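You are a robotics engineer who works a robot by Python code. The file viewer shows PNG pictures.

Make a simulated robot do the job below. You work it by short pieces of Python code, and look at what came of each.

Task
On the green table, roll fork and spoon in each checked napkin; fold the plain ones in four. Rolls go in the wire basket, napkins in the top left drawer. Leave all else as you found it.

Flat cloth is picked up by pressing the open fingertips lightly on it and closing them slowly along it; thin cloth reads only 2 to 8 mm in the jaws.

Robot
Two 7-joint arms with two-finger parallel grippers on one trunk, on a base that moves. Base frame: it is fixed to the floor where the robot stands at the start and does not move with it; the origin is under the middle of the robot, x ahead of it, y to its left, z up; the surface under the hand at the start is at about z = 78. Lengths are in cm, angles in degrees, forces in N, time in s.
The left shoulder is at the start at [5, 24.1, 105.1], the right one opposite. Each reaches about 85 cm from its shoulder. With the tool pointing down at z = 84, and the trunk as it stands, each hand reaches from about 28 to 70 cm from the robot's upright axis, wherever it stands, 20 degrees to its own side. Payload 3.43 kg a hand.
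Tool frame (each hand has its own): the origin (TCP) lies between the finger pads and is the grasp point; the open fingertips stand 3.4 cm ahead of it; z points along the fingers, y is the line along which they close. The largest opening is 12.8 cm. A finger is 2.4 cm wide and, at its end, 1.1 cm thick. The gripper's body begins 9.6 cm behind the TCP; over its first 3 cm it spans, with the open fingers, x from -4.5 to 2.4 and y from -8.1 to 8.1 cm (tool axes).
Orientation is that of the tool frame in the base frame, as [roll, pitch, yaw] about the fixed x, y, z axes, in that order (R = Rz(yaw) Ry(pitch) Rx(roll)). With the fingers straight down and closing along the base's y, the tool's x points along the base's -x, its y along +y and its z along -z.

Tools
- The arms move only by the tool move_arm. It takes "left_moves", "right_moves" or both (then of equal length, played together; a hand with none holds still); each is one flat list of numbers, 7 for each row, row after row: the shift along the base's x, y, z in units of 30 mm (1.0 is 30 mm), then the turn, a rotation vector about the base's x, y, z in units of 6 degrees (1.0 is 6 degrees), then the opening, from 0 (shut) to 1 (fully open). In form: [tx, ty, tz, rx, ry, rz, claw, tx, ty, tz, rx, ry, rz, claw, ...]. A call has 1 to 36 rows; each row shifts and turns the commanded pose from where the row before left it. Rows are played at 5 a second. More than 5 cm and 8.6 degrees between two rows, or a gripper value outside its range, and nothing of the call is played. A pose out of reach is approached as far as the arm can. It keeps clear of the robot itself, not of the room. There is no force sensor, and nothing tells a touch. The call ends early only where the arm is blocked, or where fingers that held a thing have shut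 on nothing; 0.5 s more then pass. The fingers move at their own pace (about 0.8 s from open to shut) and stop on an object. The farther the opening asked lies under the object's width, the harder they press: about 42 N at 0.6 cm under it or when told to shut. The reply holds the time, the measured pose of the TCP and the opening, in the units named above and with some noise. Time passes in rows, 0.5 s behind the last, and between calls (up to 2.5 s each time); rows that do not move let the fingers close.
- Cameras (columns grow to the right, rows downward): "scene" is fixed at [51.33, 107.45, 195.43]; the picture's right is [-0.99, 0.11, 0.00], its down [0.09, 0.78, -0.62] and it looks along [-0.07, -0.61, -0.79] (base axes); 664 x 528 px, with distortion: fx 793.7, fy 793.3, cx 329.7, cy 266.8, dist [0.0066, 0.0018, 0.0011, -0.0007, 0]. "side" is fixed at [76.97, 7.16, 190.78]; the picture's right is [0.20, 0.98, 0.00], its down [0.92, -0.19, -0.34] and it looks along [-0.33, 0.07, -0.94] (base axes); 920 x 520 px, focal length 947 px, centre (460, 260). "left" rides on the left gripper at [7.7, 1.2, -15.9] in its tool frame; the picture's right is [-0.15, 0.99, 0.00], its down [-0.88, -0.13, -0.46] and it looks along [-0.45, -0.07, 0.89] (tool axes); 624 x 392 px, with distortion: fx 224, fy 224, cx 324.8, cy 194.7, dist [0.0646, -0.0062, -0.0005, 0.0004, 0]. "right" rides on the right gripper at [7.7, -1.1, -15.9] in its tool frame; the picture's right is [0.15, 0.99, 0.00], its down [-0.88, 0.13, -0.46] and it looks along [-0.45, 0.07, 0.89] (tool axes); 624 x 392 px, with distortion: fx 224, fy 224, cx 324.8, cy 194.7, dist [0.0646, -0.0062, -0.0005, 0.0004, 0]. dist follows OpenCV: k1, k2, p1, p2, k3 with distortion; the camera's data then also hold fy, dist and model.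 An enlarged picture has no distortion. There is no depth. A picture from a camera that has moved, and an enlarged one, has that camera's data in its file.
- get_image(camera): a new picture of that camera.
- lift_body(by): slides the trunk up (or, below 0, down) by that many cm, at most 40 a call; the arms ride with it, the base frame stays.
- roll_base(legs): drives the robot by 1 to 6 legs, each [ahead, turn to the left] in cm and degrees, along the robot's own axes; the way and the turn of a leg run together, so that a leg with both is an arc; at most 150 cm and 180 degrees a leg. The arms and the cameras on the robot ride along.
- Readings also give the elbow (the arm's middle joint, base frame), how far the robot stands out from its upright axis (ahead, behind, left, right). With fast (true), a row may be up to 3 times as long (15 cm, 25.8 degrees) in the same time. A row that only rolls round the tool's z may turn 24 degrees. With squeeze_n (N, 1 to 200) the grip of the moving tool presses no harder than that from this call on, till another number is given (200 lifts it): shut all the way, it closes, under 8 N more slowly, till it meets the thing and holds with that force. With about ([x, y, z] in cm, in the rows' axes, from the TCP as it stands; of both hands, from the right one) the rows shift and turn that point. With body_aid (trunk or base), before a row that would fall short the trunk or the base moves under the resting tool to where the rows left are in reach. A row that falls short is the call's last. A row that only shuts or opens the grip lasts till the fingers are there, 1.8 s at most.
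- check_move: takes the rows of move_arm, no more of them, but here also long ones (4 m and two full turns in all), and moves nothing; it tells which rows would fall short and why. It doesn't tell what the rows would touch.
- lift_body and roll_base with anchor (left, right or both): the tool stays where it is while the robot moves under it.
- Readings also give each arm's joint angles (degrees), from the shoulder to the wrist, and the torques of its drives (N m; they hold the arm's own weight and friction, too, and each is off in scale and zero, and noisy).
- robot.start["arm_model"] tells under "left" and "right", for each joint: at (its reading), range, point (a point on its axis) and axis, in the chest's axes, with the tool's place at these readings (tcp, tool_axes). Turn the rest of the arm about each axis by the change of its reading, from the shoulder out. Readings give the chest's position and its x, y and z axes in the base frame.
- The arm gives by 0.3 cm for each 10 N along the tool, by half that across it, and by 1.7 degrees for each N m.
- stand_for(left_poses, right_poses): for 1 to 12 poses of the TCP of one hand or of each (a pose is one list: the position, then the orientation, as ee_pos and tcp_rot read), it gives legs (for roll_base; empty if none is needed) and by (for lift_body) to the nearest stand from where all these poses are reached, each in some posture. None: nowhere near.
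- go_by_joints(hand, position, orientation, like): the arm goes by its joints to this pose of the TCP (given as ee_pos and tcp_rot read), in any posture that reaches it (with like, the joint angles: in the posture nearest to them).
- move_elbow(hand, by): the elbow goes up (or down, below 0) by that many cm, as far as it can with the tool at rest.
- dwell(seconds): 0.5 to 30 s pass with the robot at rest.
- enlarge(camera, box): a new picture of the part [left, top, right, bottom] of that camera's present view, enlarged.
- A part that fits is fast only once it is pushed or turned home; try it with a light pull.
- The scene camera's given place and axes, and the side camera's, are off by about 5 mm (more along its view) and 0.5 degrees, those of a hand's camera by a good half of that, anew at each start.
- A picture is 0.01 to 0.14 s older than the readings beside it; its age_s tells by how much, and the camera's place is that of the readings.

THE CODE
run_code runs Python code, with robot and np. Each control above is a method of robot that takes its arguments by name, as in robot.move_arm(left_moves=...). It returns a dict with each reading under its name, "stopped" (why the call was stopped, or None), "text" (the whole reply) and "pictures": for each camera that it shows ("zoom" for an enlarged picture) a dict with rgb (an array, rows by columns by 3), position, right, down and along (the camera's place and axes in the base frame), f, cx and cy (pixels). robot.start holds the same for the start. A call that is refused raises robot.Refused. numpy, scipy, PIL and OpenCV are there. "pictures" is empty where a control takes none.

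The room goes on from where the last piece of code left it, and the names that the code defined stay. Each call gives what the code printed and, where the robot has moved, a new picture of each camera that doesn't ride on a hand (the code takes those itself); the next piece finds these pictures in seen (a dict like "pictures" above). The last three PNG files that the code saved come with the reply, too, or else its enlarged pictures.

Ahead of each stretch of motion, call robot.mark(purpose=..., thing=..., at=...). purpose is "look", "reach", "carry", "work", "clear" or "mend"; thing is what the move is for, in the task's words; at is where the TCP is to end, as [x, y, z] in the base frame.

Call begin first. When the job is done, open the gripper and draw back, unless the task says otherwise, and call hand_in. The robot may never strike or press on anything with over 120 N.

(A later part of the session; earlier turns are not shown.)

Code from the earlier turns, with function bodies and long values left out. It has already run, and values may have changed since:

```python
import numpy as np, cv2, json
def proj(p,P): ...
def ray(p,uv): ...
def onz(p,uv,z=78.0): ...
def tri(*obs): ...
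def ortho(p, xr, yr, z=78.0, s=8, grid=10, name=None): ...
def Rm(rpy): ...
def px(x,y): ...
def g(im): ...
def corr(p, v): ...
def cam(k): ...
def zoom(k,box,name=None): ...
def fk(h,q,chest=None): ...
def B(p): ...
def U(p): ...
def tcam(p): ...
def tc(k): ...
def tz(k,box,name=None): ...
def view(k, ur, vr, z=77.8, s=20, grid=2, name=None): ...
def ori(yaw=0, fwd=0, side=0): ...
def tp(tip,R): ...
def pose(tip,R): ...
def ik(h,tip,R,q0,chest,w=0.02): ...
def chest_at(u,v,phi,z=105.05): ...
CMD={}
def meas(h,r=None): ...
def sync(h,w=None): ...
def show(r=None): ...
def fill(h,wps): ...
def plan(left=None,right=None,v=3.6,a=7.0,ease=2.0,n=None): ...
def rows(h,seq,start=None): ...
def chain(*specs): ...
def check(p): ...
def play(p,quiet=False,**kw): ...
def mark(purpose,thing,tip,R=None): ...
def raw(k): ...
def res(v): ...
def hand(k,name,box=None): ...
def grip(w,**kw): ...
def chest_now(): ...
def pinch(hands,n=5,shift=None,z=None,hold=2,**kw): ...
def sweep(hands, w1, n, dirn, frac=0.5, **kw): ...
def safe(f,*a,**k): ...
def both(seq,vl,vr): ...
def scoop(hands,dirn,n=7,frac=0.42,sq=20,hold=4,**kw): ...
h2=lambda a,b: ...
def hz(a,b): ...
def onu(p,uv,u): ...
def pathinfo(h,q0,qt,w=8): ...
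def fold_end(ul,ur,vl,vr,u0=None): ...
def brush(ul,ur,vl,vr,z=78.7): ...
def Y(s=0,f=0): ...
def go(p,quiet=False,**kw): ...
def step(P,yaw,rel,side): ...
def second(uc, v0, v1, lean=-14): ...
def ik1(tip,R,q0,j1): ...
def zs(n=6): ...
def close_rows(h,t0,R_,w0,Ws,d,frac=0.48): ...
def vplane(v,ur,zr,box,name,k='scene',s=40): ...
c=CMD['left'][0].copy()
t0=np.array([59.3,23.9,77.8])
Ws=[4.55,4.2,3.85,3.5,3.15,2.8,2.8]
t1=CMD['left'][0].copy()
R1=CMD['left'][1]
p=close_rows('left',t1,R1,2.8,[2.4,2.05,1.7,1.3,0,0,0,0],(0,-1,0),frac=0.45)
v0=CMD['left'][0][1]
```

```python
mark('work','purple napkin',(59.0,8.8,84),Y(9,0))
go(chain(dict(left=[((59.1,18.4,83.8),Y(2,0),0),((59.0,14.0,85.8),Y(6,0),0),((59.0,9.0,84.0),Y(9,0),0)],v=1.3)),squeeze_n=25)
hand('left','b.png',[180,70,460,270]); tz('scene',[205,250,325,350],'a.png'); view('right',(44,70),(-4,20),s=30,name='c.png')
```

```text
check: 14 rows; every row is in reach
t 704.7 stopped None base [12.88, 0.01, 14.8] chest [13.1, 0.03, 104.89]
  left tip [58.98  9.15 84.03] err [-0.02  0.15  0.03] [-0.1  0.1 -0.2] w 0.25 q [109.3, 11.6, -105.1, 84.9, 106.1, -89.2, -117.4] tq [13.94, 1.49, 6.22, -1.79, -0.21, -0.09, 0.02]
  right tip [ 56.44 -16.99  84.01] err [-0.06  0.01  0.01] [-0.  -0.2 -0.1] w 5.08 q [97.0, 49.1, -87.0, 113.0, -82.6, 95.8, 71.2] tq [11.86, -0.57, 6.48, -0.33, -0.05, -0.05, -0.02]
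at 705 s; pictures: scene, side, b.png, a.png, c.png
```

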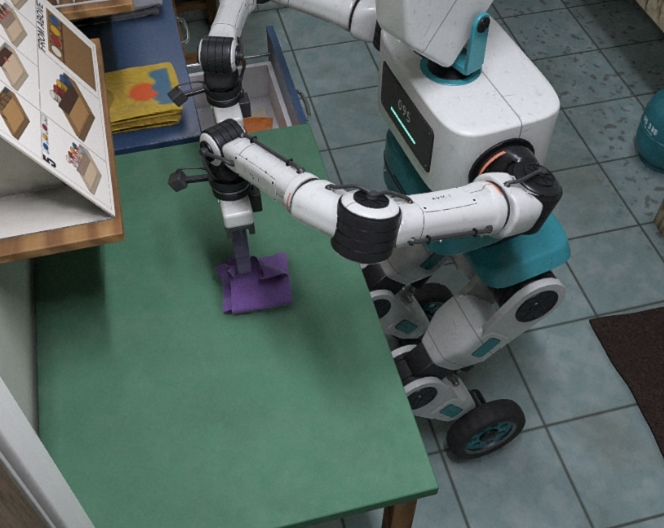

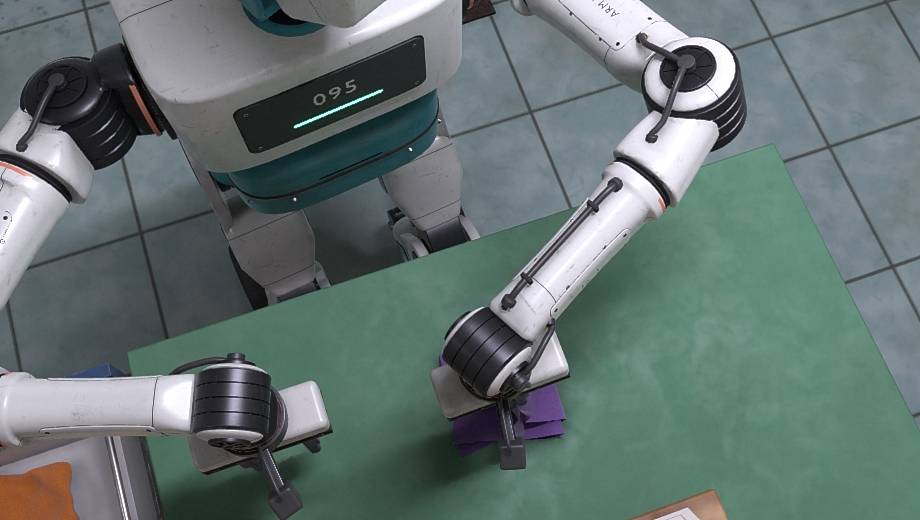

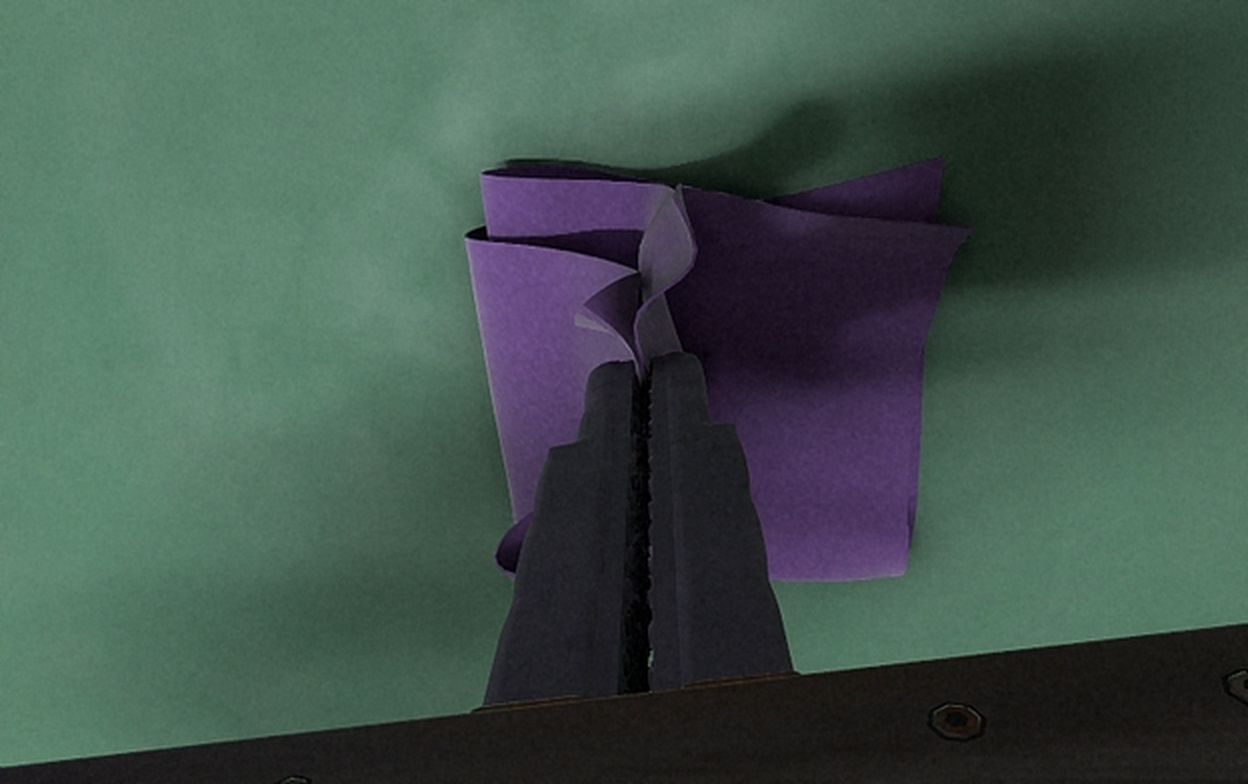

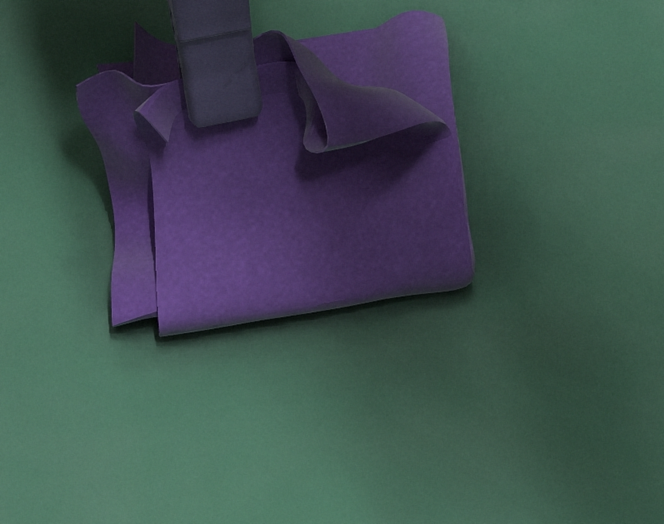

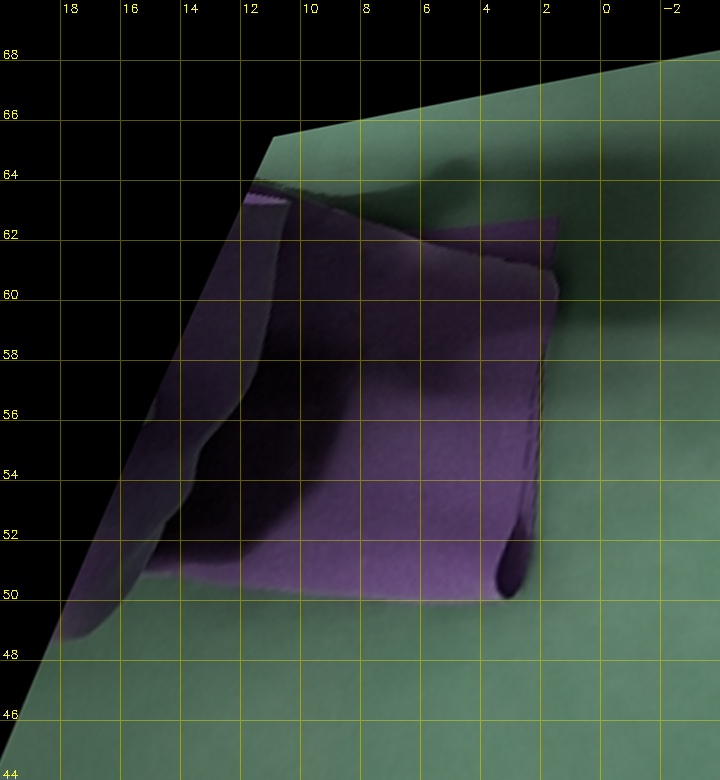

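```python
ve=5.1
mark('work','purple napkin',(58.9,ve,79.3),Y(11,0))
go(chain(dict(left=[((58.9,ve+0.7,81.0),Y(12,0),0),((58.9,ve,79.3),Y(11,0),0)],v=1.0)),squeeze_n=25)
hand('left','b.png',[180,70,460,270]); tz('scene',[205,240,325,340],'a.png'); hand('right','c.png',[20,60,260,260])
```

```text
check: 9 rows; every row is in reach
t 707.4 stopped None base [12.88, 0.02, 14.8] chest [13.1, 0.04, 104.89]
  left tip [58.9   5.29 79.37] err [0.   0.19 0.07] [-0.1  0.2 -0.2] w 0.25 q [105.0, 3.1, -108.0, 79.9, 103.9, -86.4, -114.0] tq [13.66, 0.63, 5.58, -1.65, 0.0, -0.15, 0.02]
  right tip [ 56.43 -16.98  83.99] err [-0.07  0.02 -0.01] [-0.  -0.1 -0.1] w 5.08 q [97.0, 49.1, -87.0, 113.0, -82.6, 95.8, 71.2] tq [11.66, -0.56, 6.53, -0.41, -0.02, 0.04, 0.01]
at 707 s; pictures: scene, side, b.png, a.png, c.png
```

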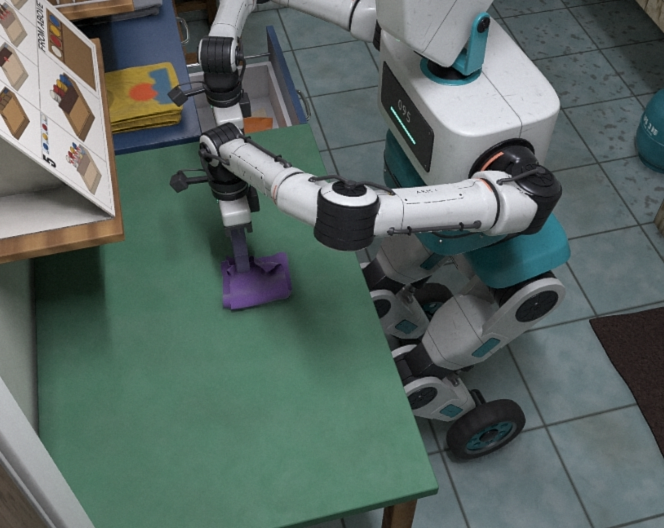

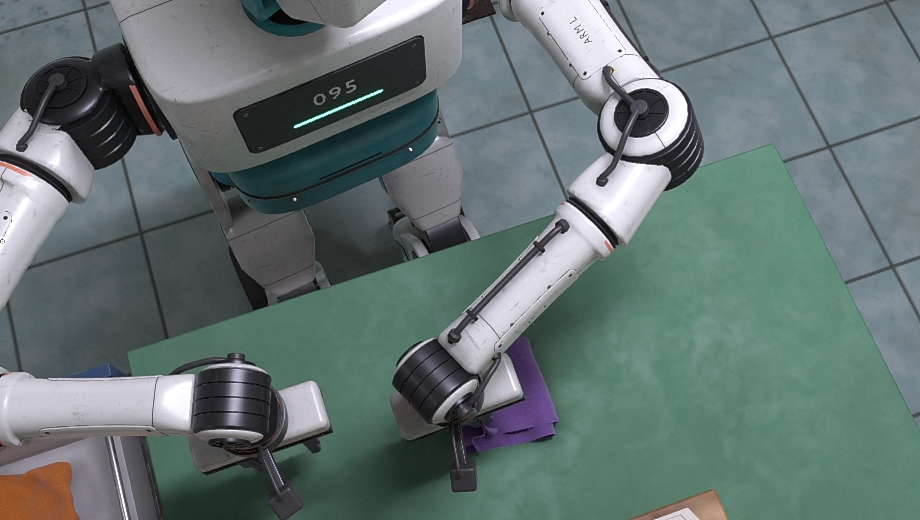

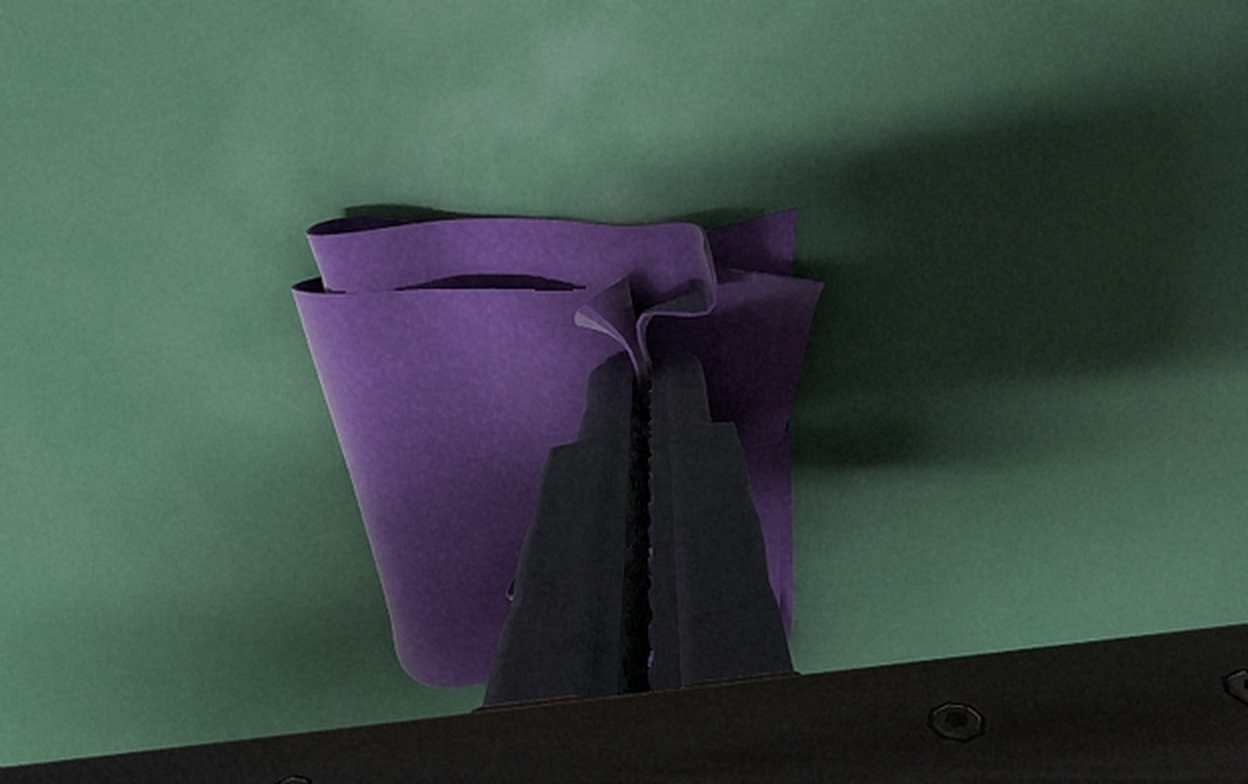

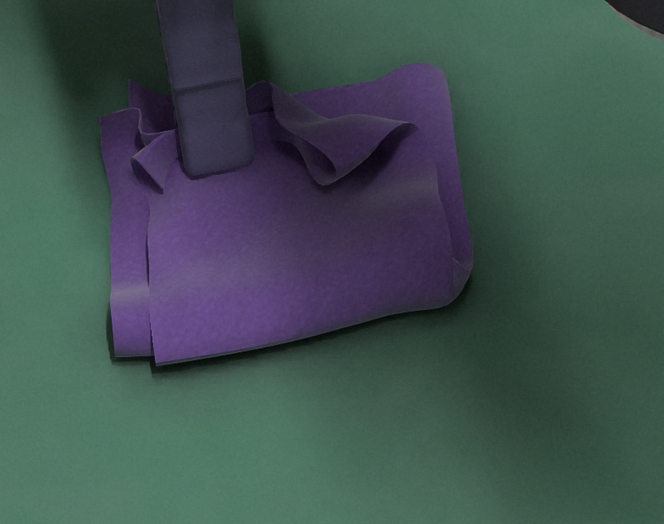

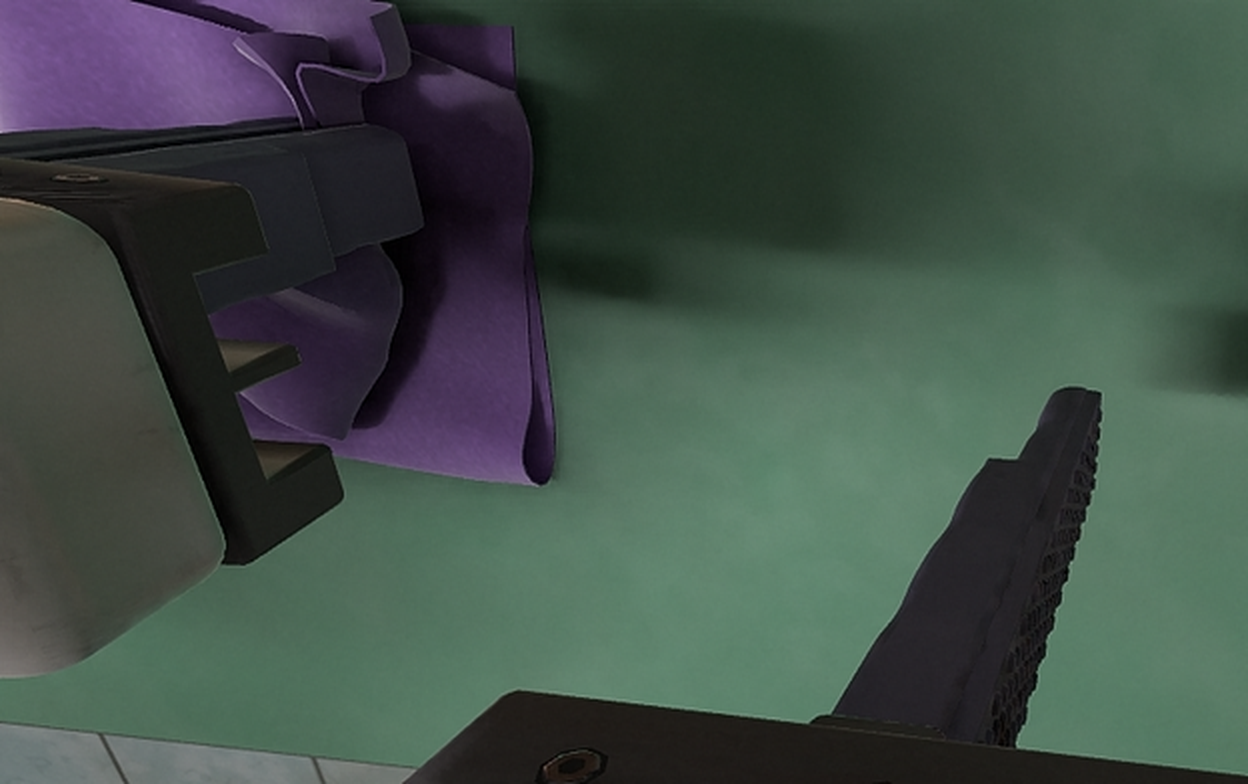

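```python
mark('work','purple napkin',(58.9,ve-1.2,79.25),Y(8,0))
go(chain(dict(left=[((58.9,ve-0.1,79.3),Y(10,0),2.8)],n=1),dict(left=[((58.9,ve-1.2,79.25),Y(8,0),2.8)],n=4)))
hand('left','b.png',[180,70,460,270]); tz('scene',[205,240,325,340],'a.png'); hand('right','c.png',[20,60,260,260])
```

```text
check: 5 rows; every row is in reach
t 708.6 stopped None base [12.88, 0.01, 14.8] chest [13.09, 0.02, 104.89]
  left tip [58.85  4.12 79.24] err [-0.05  0.22 -0.01] [ 0.2 -0.  -0.2] w 2.77 q [104.3, 3.7, -106.8, 80.4, 103.7, -84.8, -113.7] tq [14.45, 1.7, 6.25, -1.42, -0.21, -0.08, 0.02]
  right tip [ 56.44 -16.99  84.  ] err [-0.06  0.01  0.  ] [-0.  -0.2 -0.1] w 5.08 q [97.0, 49.1, -87.0, 113.0, -82.6, 95.8, 71.2] tq [11.79, -0.77, 6.55, -0.23, -0.02, -0.02, 0.03]
at 709 s; pictures: scene, side, b.png, a.png, c.png
```

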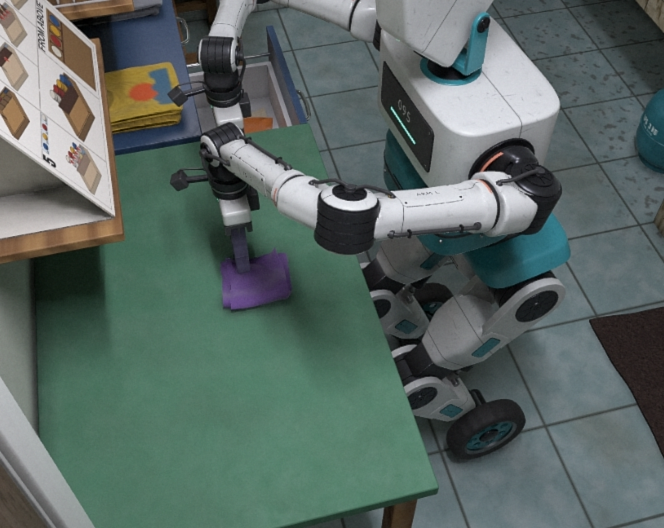

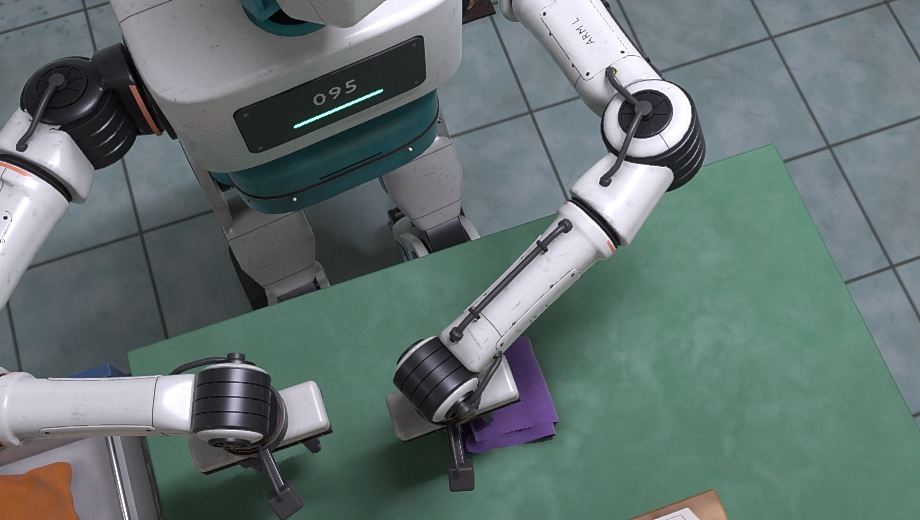

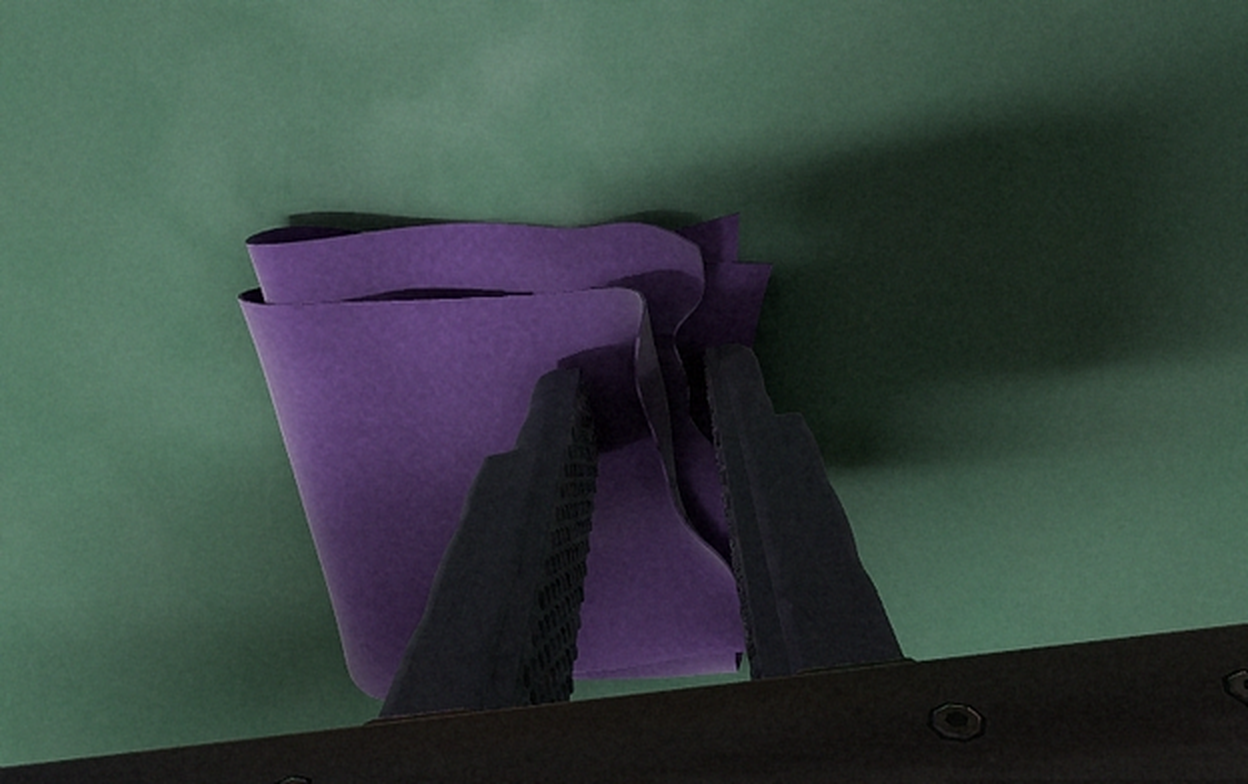

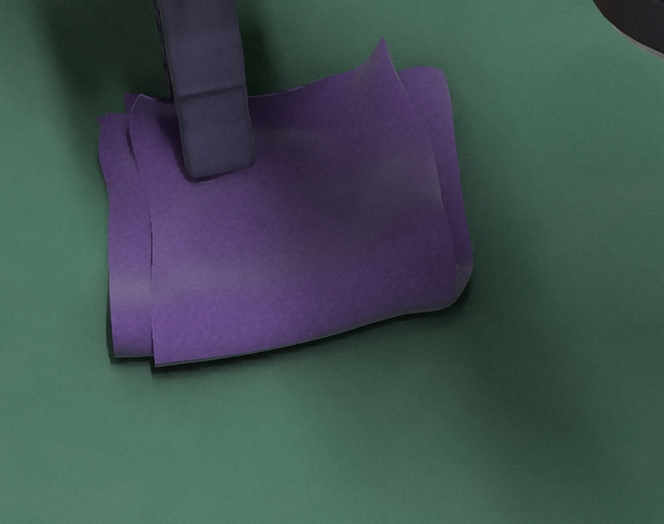

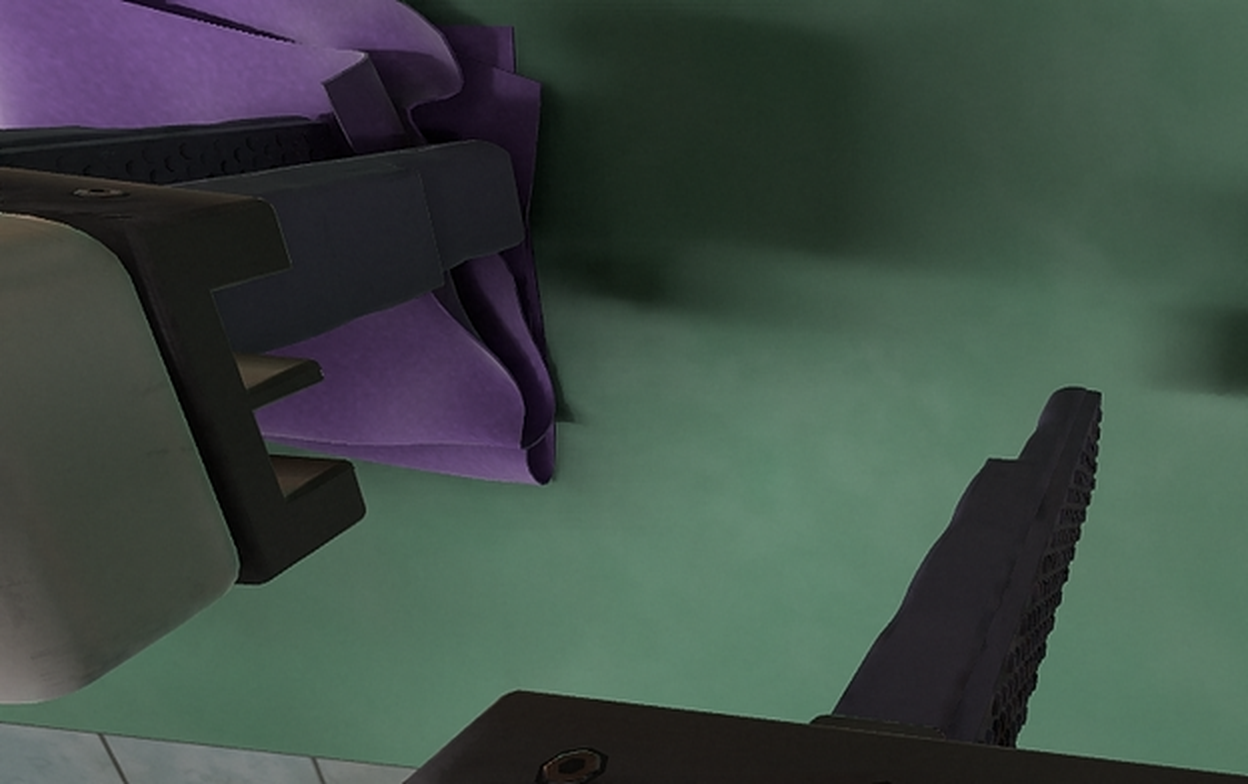

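```python
mark('work','purple napkin',(58.9,-0.8,81.2),Y(3,0))
go(chain(dict(left=[((58.9,-0.7,78.85),Y(4,0),2.8)],n=6),dict(left=[((58.9,-0.9,81.4),Y(3,0),2.8)],n=2)))
view('left',(46,68),(-4,20),s=40,name='b.png'); tz('scene',[205,240,325,340],'a.png'); hand('right','c.png',[20,60,260,260])
```

```text
check: 8 rows; every row is in reach
t 710.7 stopped None base [12.88, 0.01, 14.8] chest [13.1, 0.02, 104.95]
  left tip [58.88 -0.71 81.5 ] err [-0.02  0.19  0.1 ] [ 0.   0.2 -0.2] w 2.77 q [104.6, 0.0, -102.9, 76.0, 106.3, -84.3, -113.7] tq [13.73, 1.62, 6.32, -1.91, -0.01, -0.13, -0.04]
  right tip [ 56.43 -16.99  83.98] err [-0.07  0.01 -0.02] [-0.  -0.1 -0.1] w 5.08 q [96.9, 49.1, -87.0, 113.0, -82.7, 95.7, 71.2] tq [11.72, -0.23, 6.5, -0.22, 0.0, 0.0, -0.02]
at 711 s; pictures: scene, side, b.png, a.png, c.png
```

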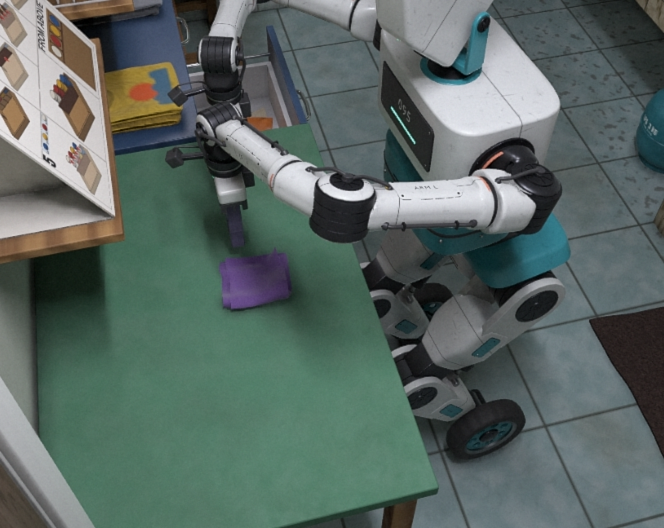

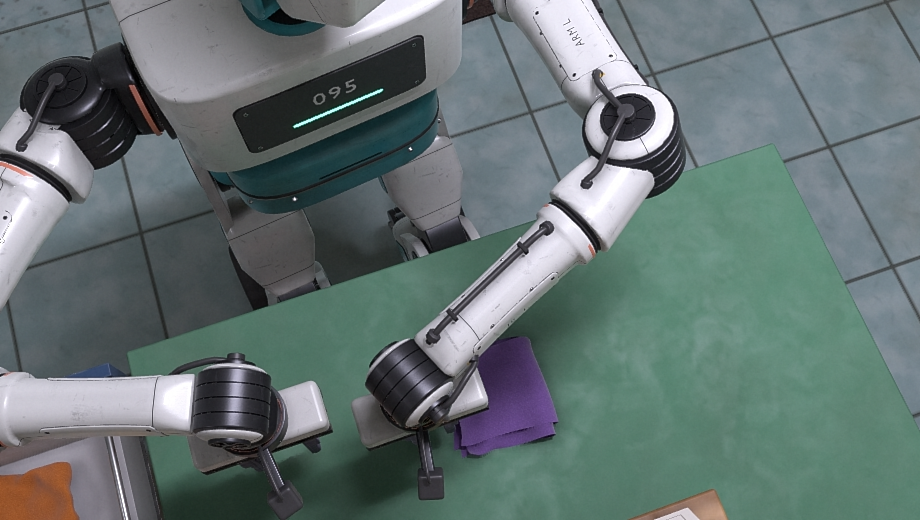

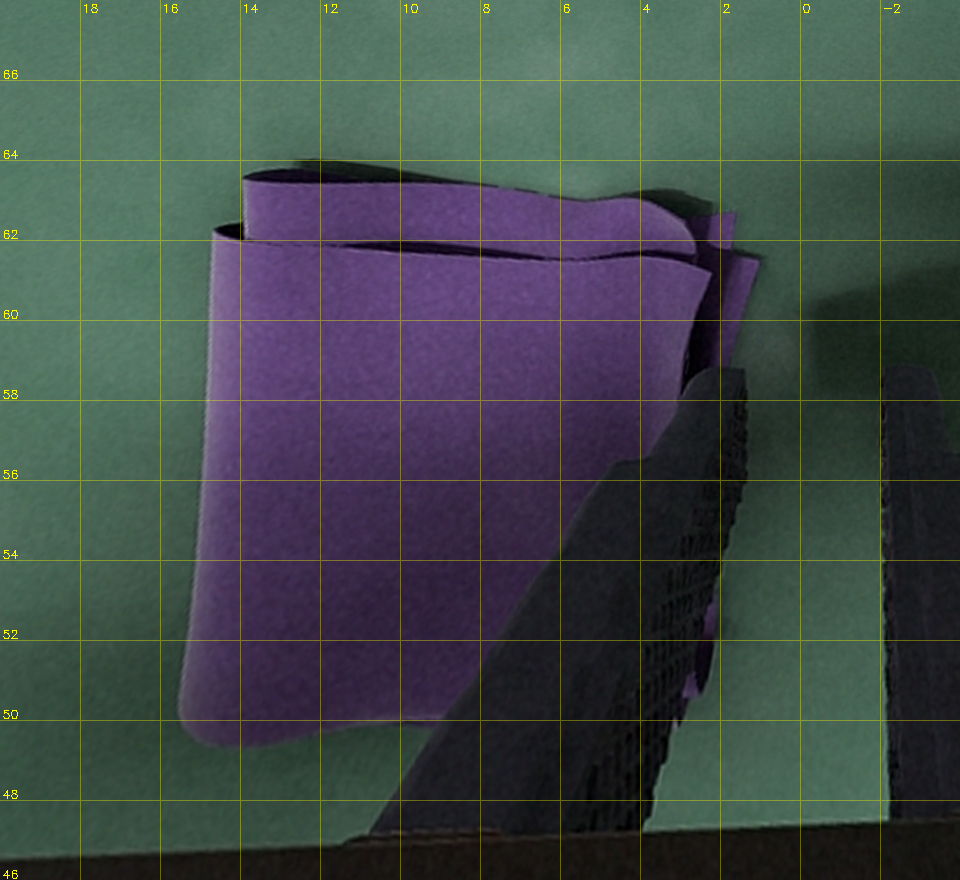

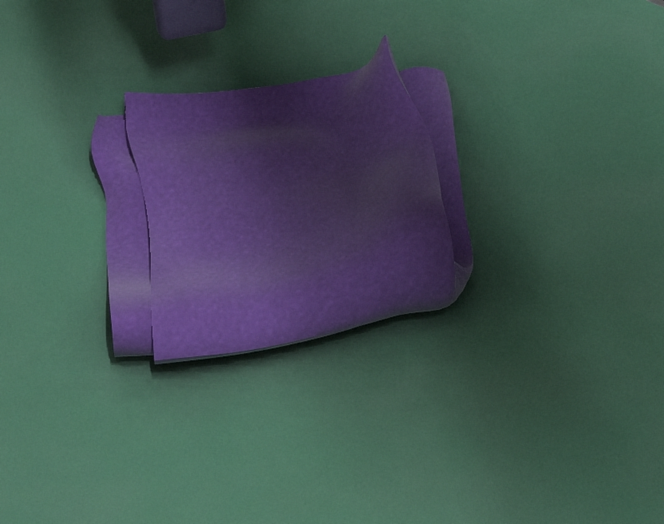

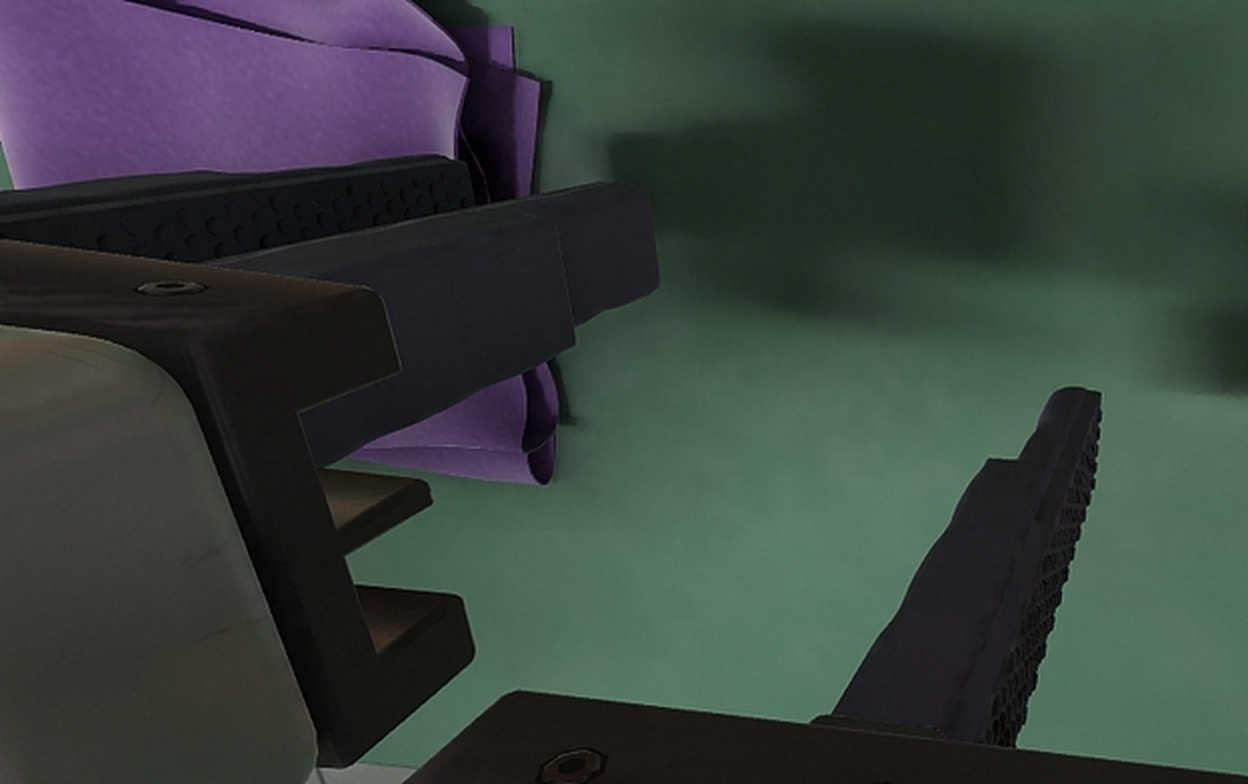

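```python
Rs=Y(-2.3,0)
mark('reach','purple napkin',(56.5,12.4,77.9),Rs)
go(chain(dict(left=[((58.5,4,85),Y(2,0),4),((56,22,87.5),ori(-165),9),((52,38,89),ori(-140),12.8),((51,41,89),ori(-135),12.8)],
              right=[((56.5,-16.5,84.2),Y(0,0),5.0),((56.5,-3,84.5),Y(-1,0),5.0),((56.5,10.5,83),Rs,5.0),((56.5,12.4,81.0),Rs,5.0)],v=3.2,a=8)))
view('right',(46,68),(-2,20),s=40,name='b.png'); view('scene',(46,68),(-2,20),s=40,name='a.png')
```

```text
check: 16 rows; every row is in reach
t 714.3 stopped None base [12.88, 0.01, 14.8] chest [13.09, 0.03, 104.99]
  left tip [50.93 41.23 89.06] err [-0.07  0.23  0.06] [-0.  -0.3 -0.4] w 12.56 q [118.8, 68.9, -105.4, 101.5, 102.2, -99.2, -110.0] tq [9.19, -5.29, 6.52, -1.26, -0.12, -0.06, -0.04]
  right tip [56.43 12.42 80.97] err [-0.07  0.02 -0.03] [ 0.3 -0.1  0.2] w 5.08 q [95.3, -6.6, -91.4, 69.0, -84.7, 92.0, 82.0] tq [14.5, 1.15, 6.53, -0.12, -0.07, -0.07, 0.04]
at 714 s; pictures: scene, side, b.png, a.png
```

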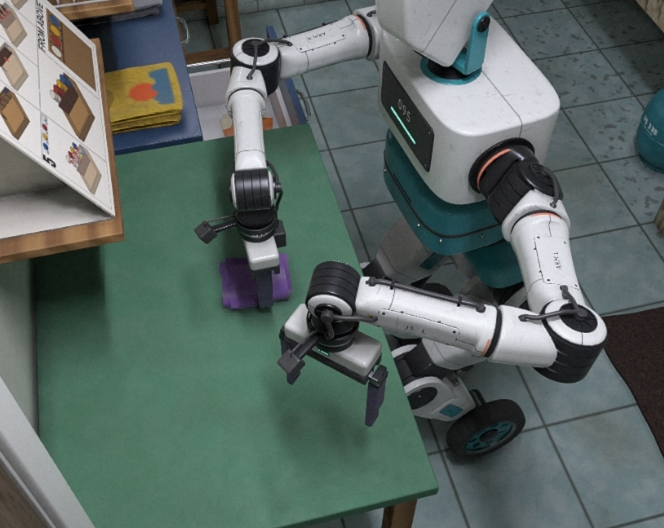

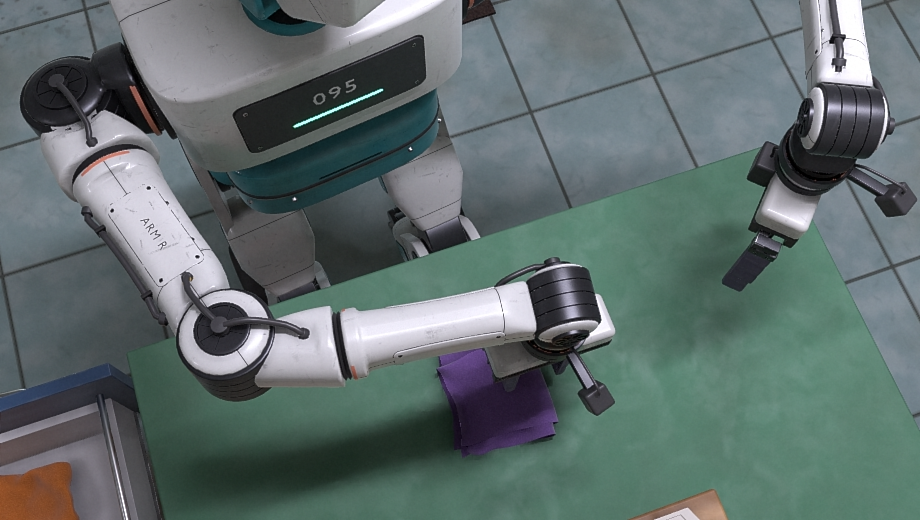

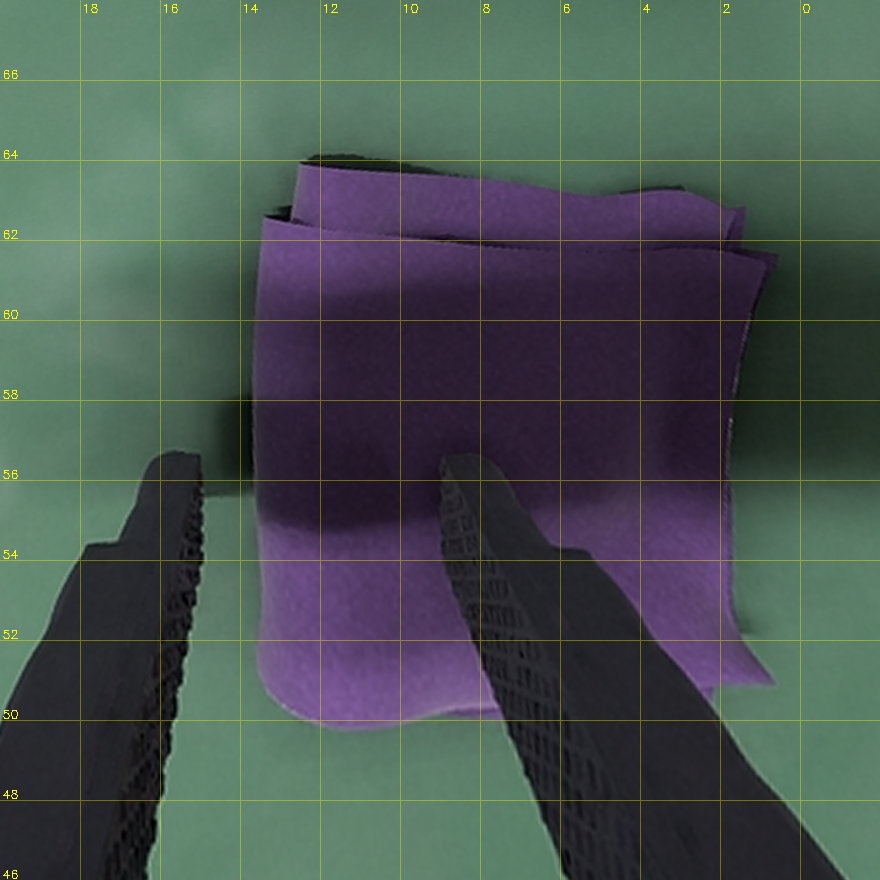

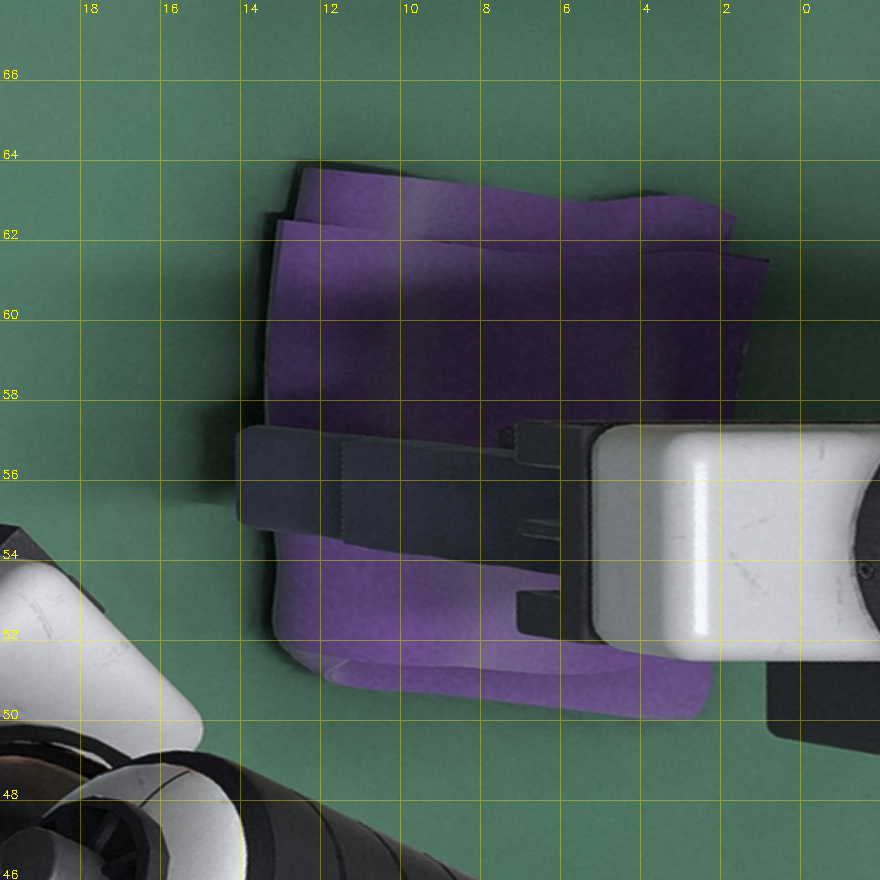

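```python
t0=np.array([56.6,11.7,77.9])
mark('reach','purple napkin',t0,Rs)
go(chain(dict(right=[((56.6,11.8,79.6),Rs,5.0),(t0,Rs,5.0)],v=1.1)))
p=close_rows('right',t0,Rs,5.0,[4.5,4.0,3.5,3.0,2.6,2.1,1.7,1.3,0,0,0,0],(0,-1,0))
for r_,dz in zip(p['right'][-3:],(0,0.15,0.2)): r_[0]=r_[0]+[0,0,dz]
play(p,squeeze_n=60)
hand('right','b.png',[200,70,440,250]); tz('scene',[205,240,325,340],'a.png')
```

```text
check: 5 rows; every row is in reach
t 715.5 stopped None base [12.88, 0.01, 14.8] chest [13.06, 0.01, 105.0]
  left tip [50.91 41.18 89.07] err [-0.09  0.18  0.07] [ 0.1 -0.2 -0.5] w 12.56 q [118.8, 68.8, -105.4, 101.5, 102.1, -99.2, -109.9] tq [9.28, -4.66, 6.52, -1.18, -0.11, 0.09, 0.01]
  right tip [56.52 11.72 78.15] err [-0.08  0.02  0.25] [ 0.4 -0.2  0.2] w 5.08 q [92.7, -5.1, -93.4, 71.0, -86.7, 89.3, 82.5] tq [11.46, -0.21, 4.41, -0.22, -0.17, -0.21, -0.04]
t 718.1 stopped None base [12.88, 0.01, 14.8] chest [13.08, 0.03, 104.98]
  left tip [50.93 41.19 89.04] err [-0.07  0.19  0.04] [ 0.1 -0.2 -0.5] w 12.56 q [118.8, 68.8, -105.4, 101.5, 102.2, -99.2, -109.9] tq [9.61, -4.78, 7.0, -1.1, -0.1, -0.01, 0.04]
  right tip [56.55  9.5  78.24] err [-0.05  0.2   0.14] [ 0.3 -0.4  0. ] w 0.29 q [93.0, -0.7, -93.5, 76.6, -86.8, 89.2, 83.9] tq [12.62, 0.97, 4.54, 0.69, 0.27, 0.77, 0.03]
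at 718 s; pictures: scene, side, b.png, a.png
```

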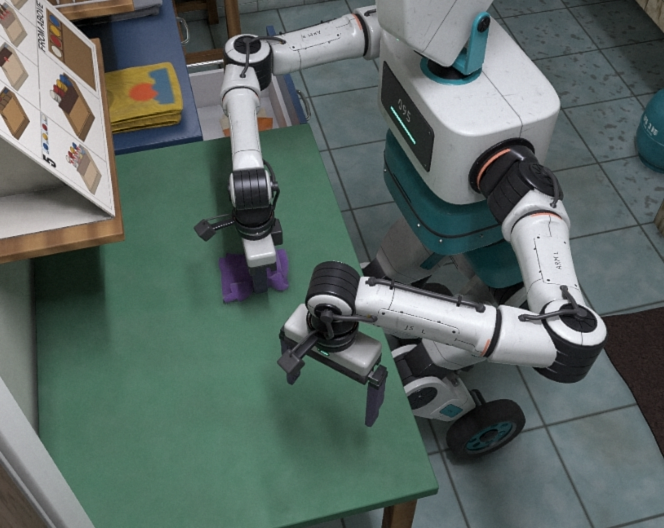

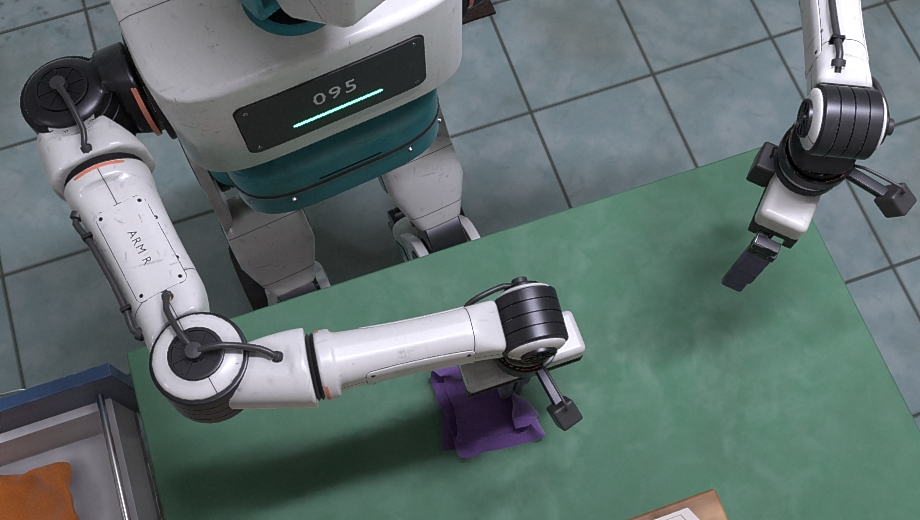

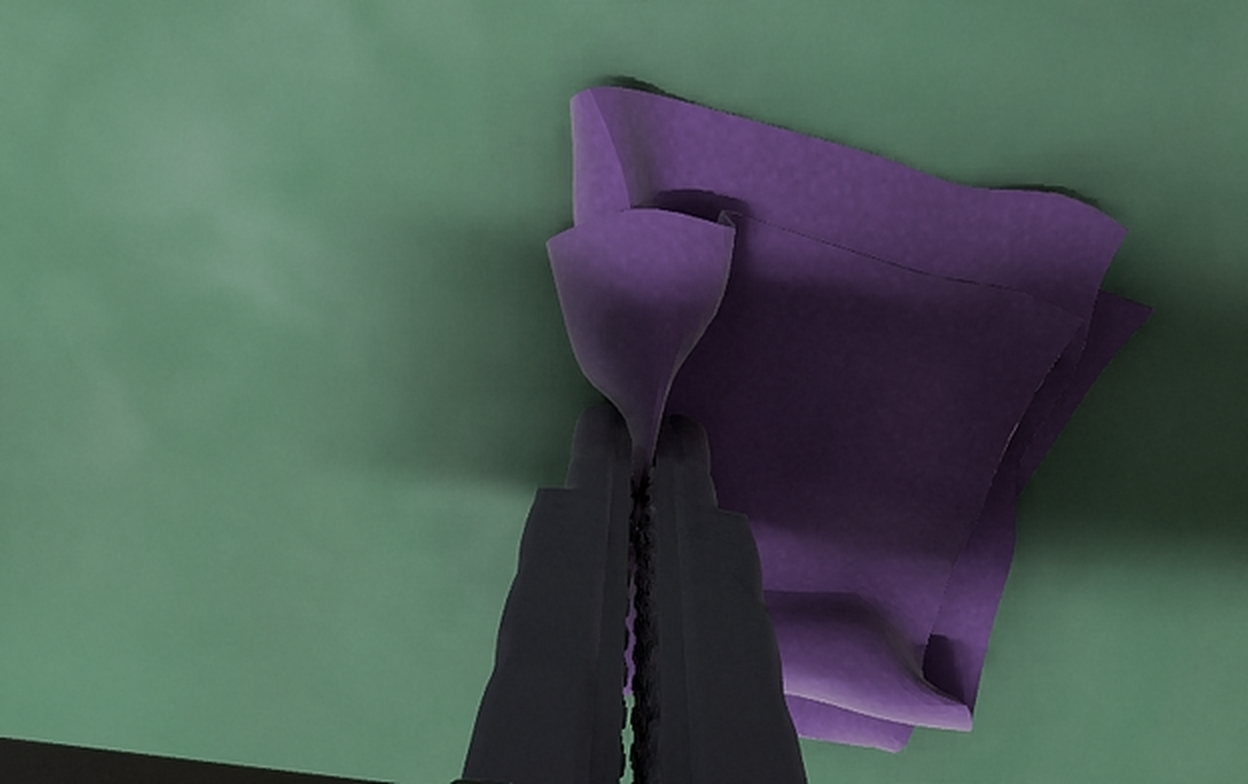

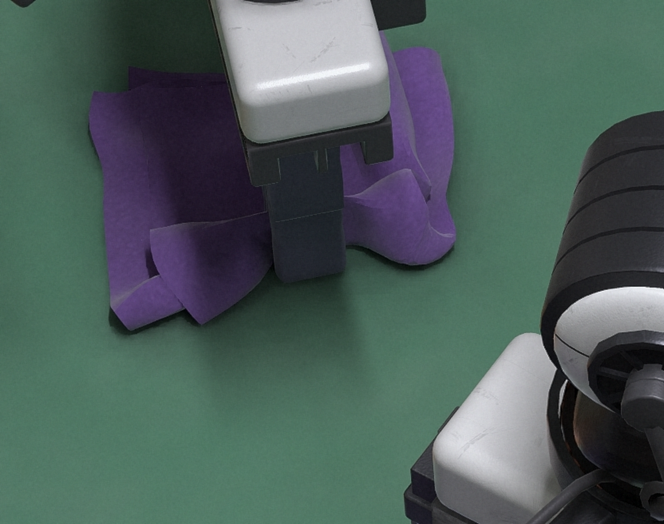

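```python
c=CMD['right'][0].copy(); print(c)
mark('carry','purple napkin',(56.6,c[1]-0.6,81.3),Rs)
go(chain(dict(right=[((56.6,c[1]-0.05,79.2),Rs,0),((56.6,c[1]-0.6,81.3),Rs,0)],v=0.8)),squeeze_n=60)
hand('right','b.png',[240,70,440,230]); tz('scene',[205,240,325,340],'a.png'); tz('side',[420,350,580,470],'c.png')
```

```text
[56.6  9.3 78.1]
check: 7 rows; every row is in reach
t 719.9 stopped None base [12.88, 0.01, 14.8] chest [13.1, 0.02, 104.99]
  left tip [50.94 41.18 89.05] err [-0.06  0.18  0.05] [ 0.1 -0.2 -0.5] w 12.56 q [118.8, 68.8, -105.4, 101.5, 102.2, -99.2, -109.9] tq [9.29, -4.22, 6.82, -1.2, -0.07, -0.01, -0.02]
  right tip [56.56  8.67 81.26] err [-0.04 -0.03 -0.04] [-0.  -0.3 -0. ] w 0.29 q [95.8, 0.6, -91.5, 77.7, -84.5, 92.1, 83.8] tq [14.89, -0.01, 6.65, -0.42, 0.07, 0.13, -0.03]
at 720 s; pictures: scene, side, b.png, a.png, c.png
```

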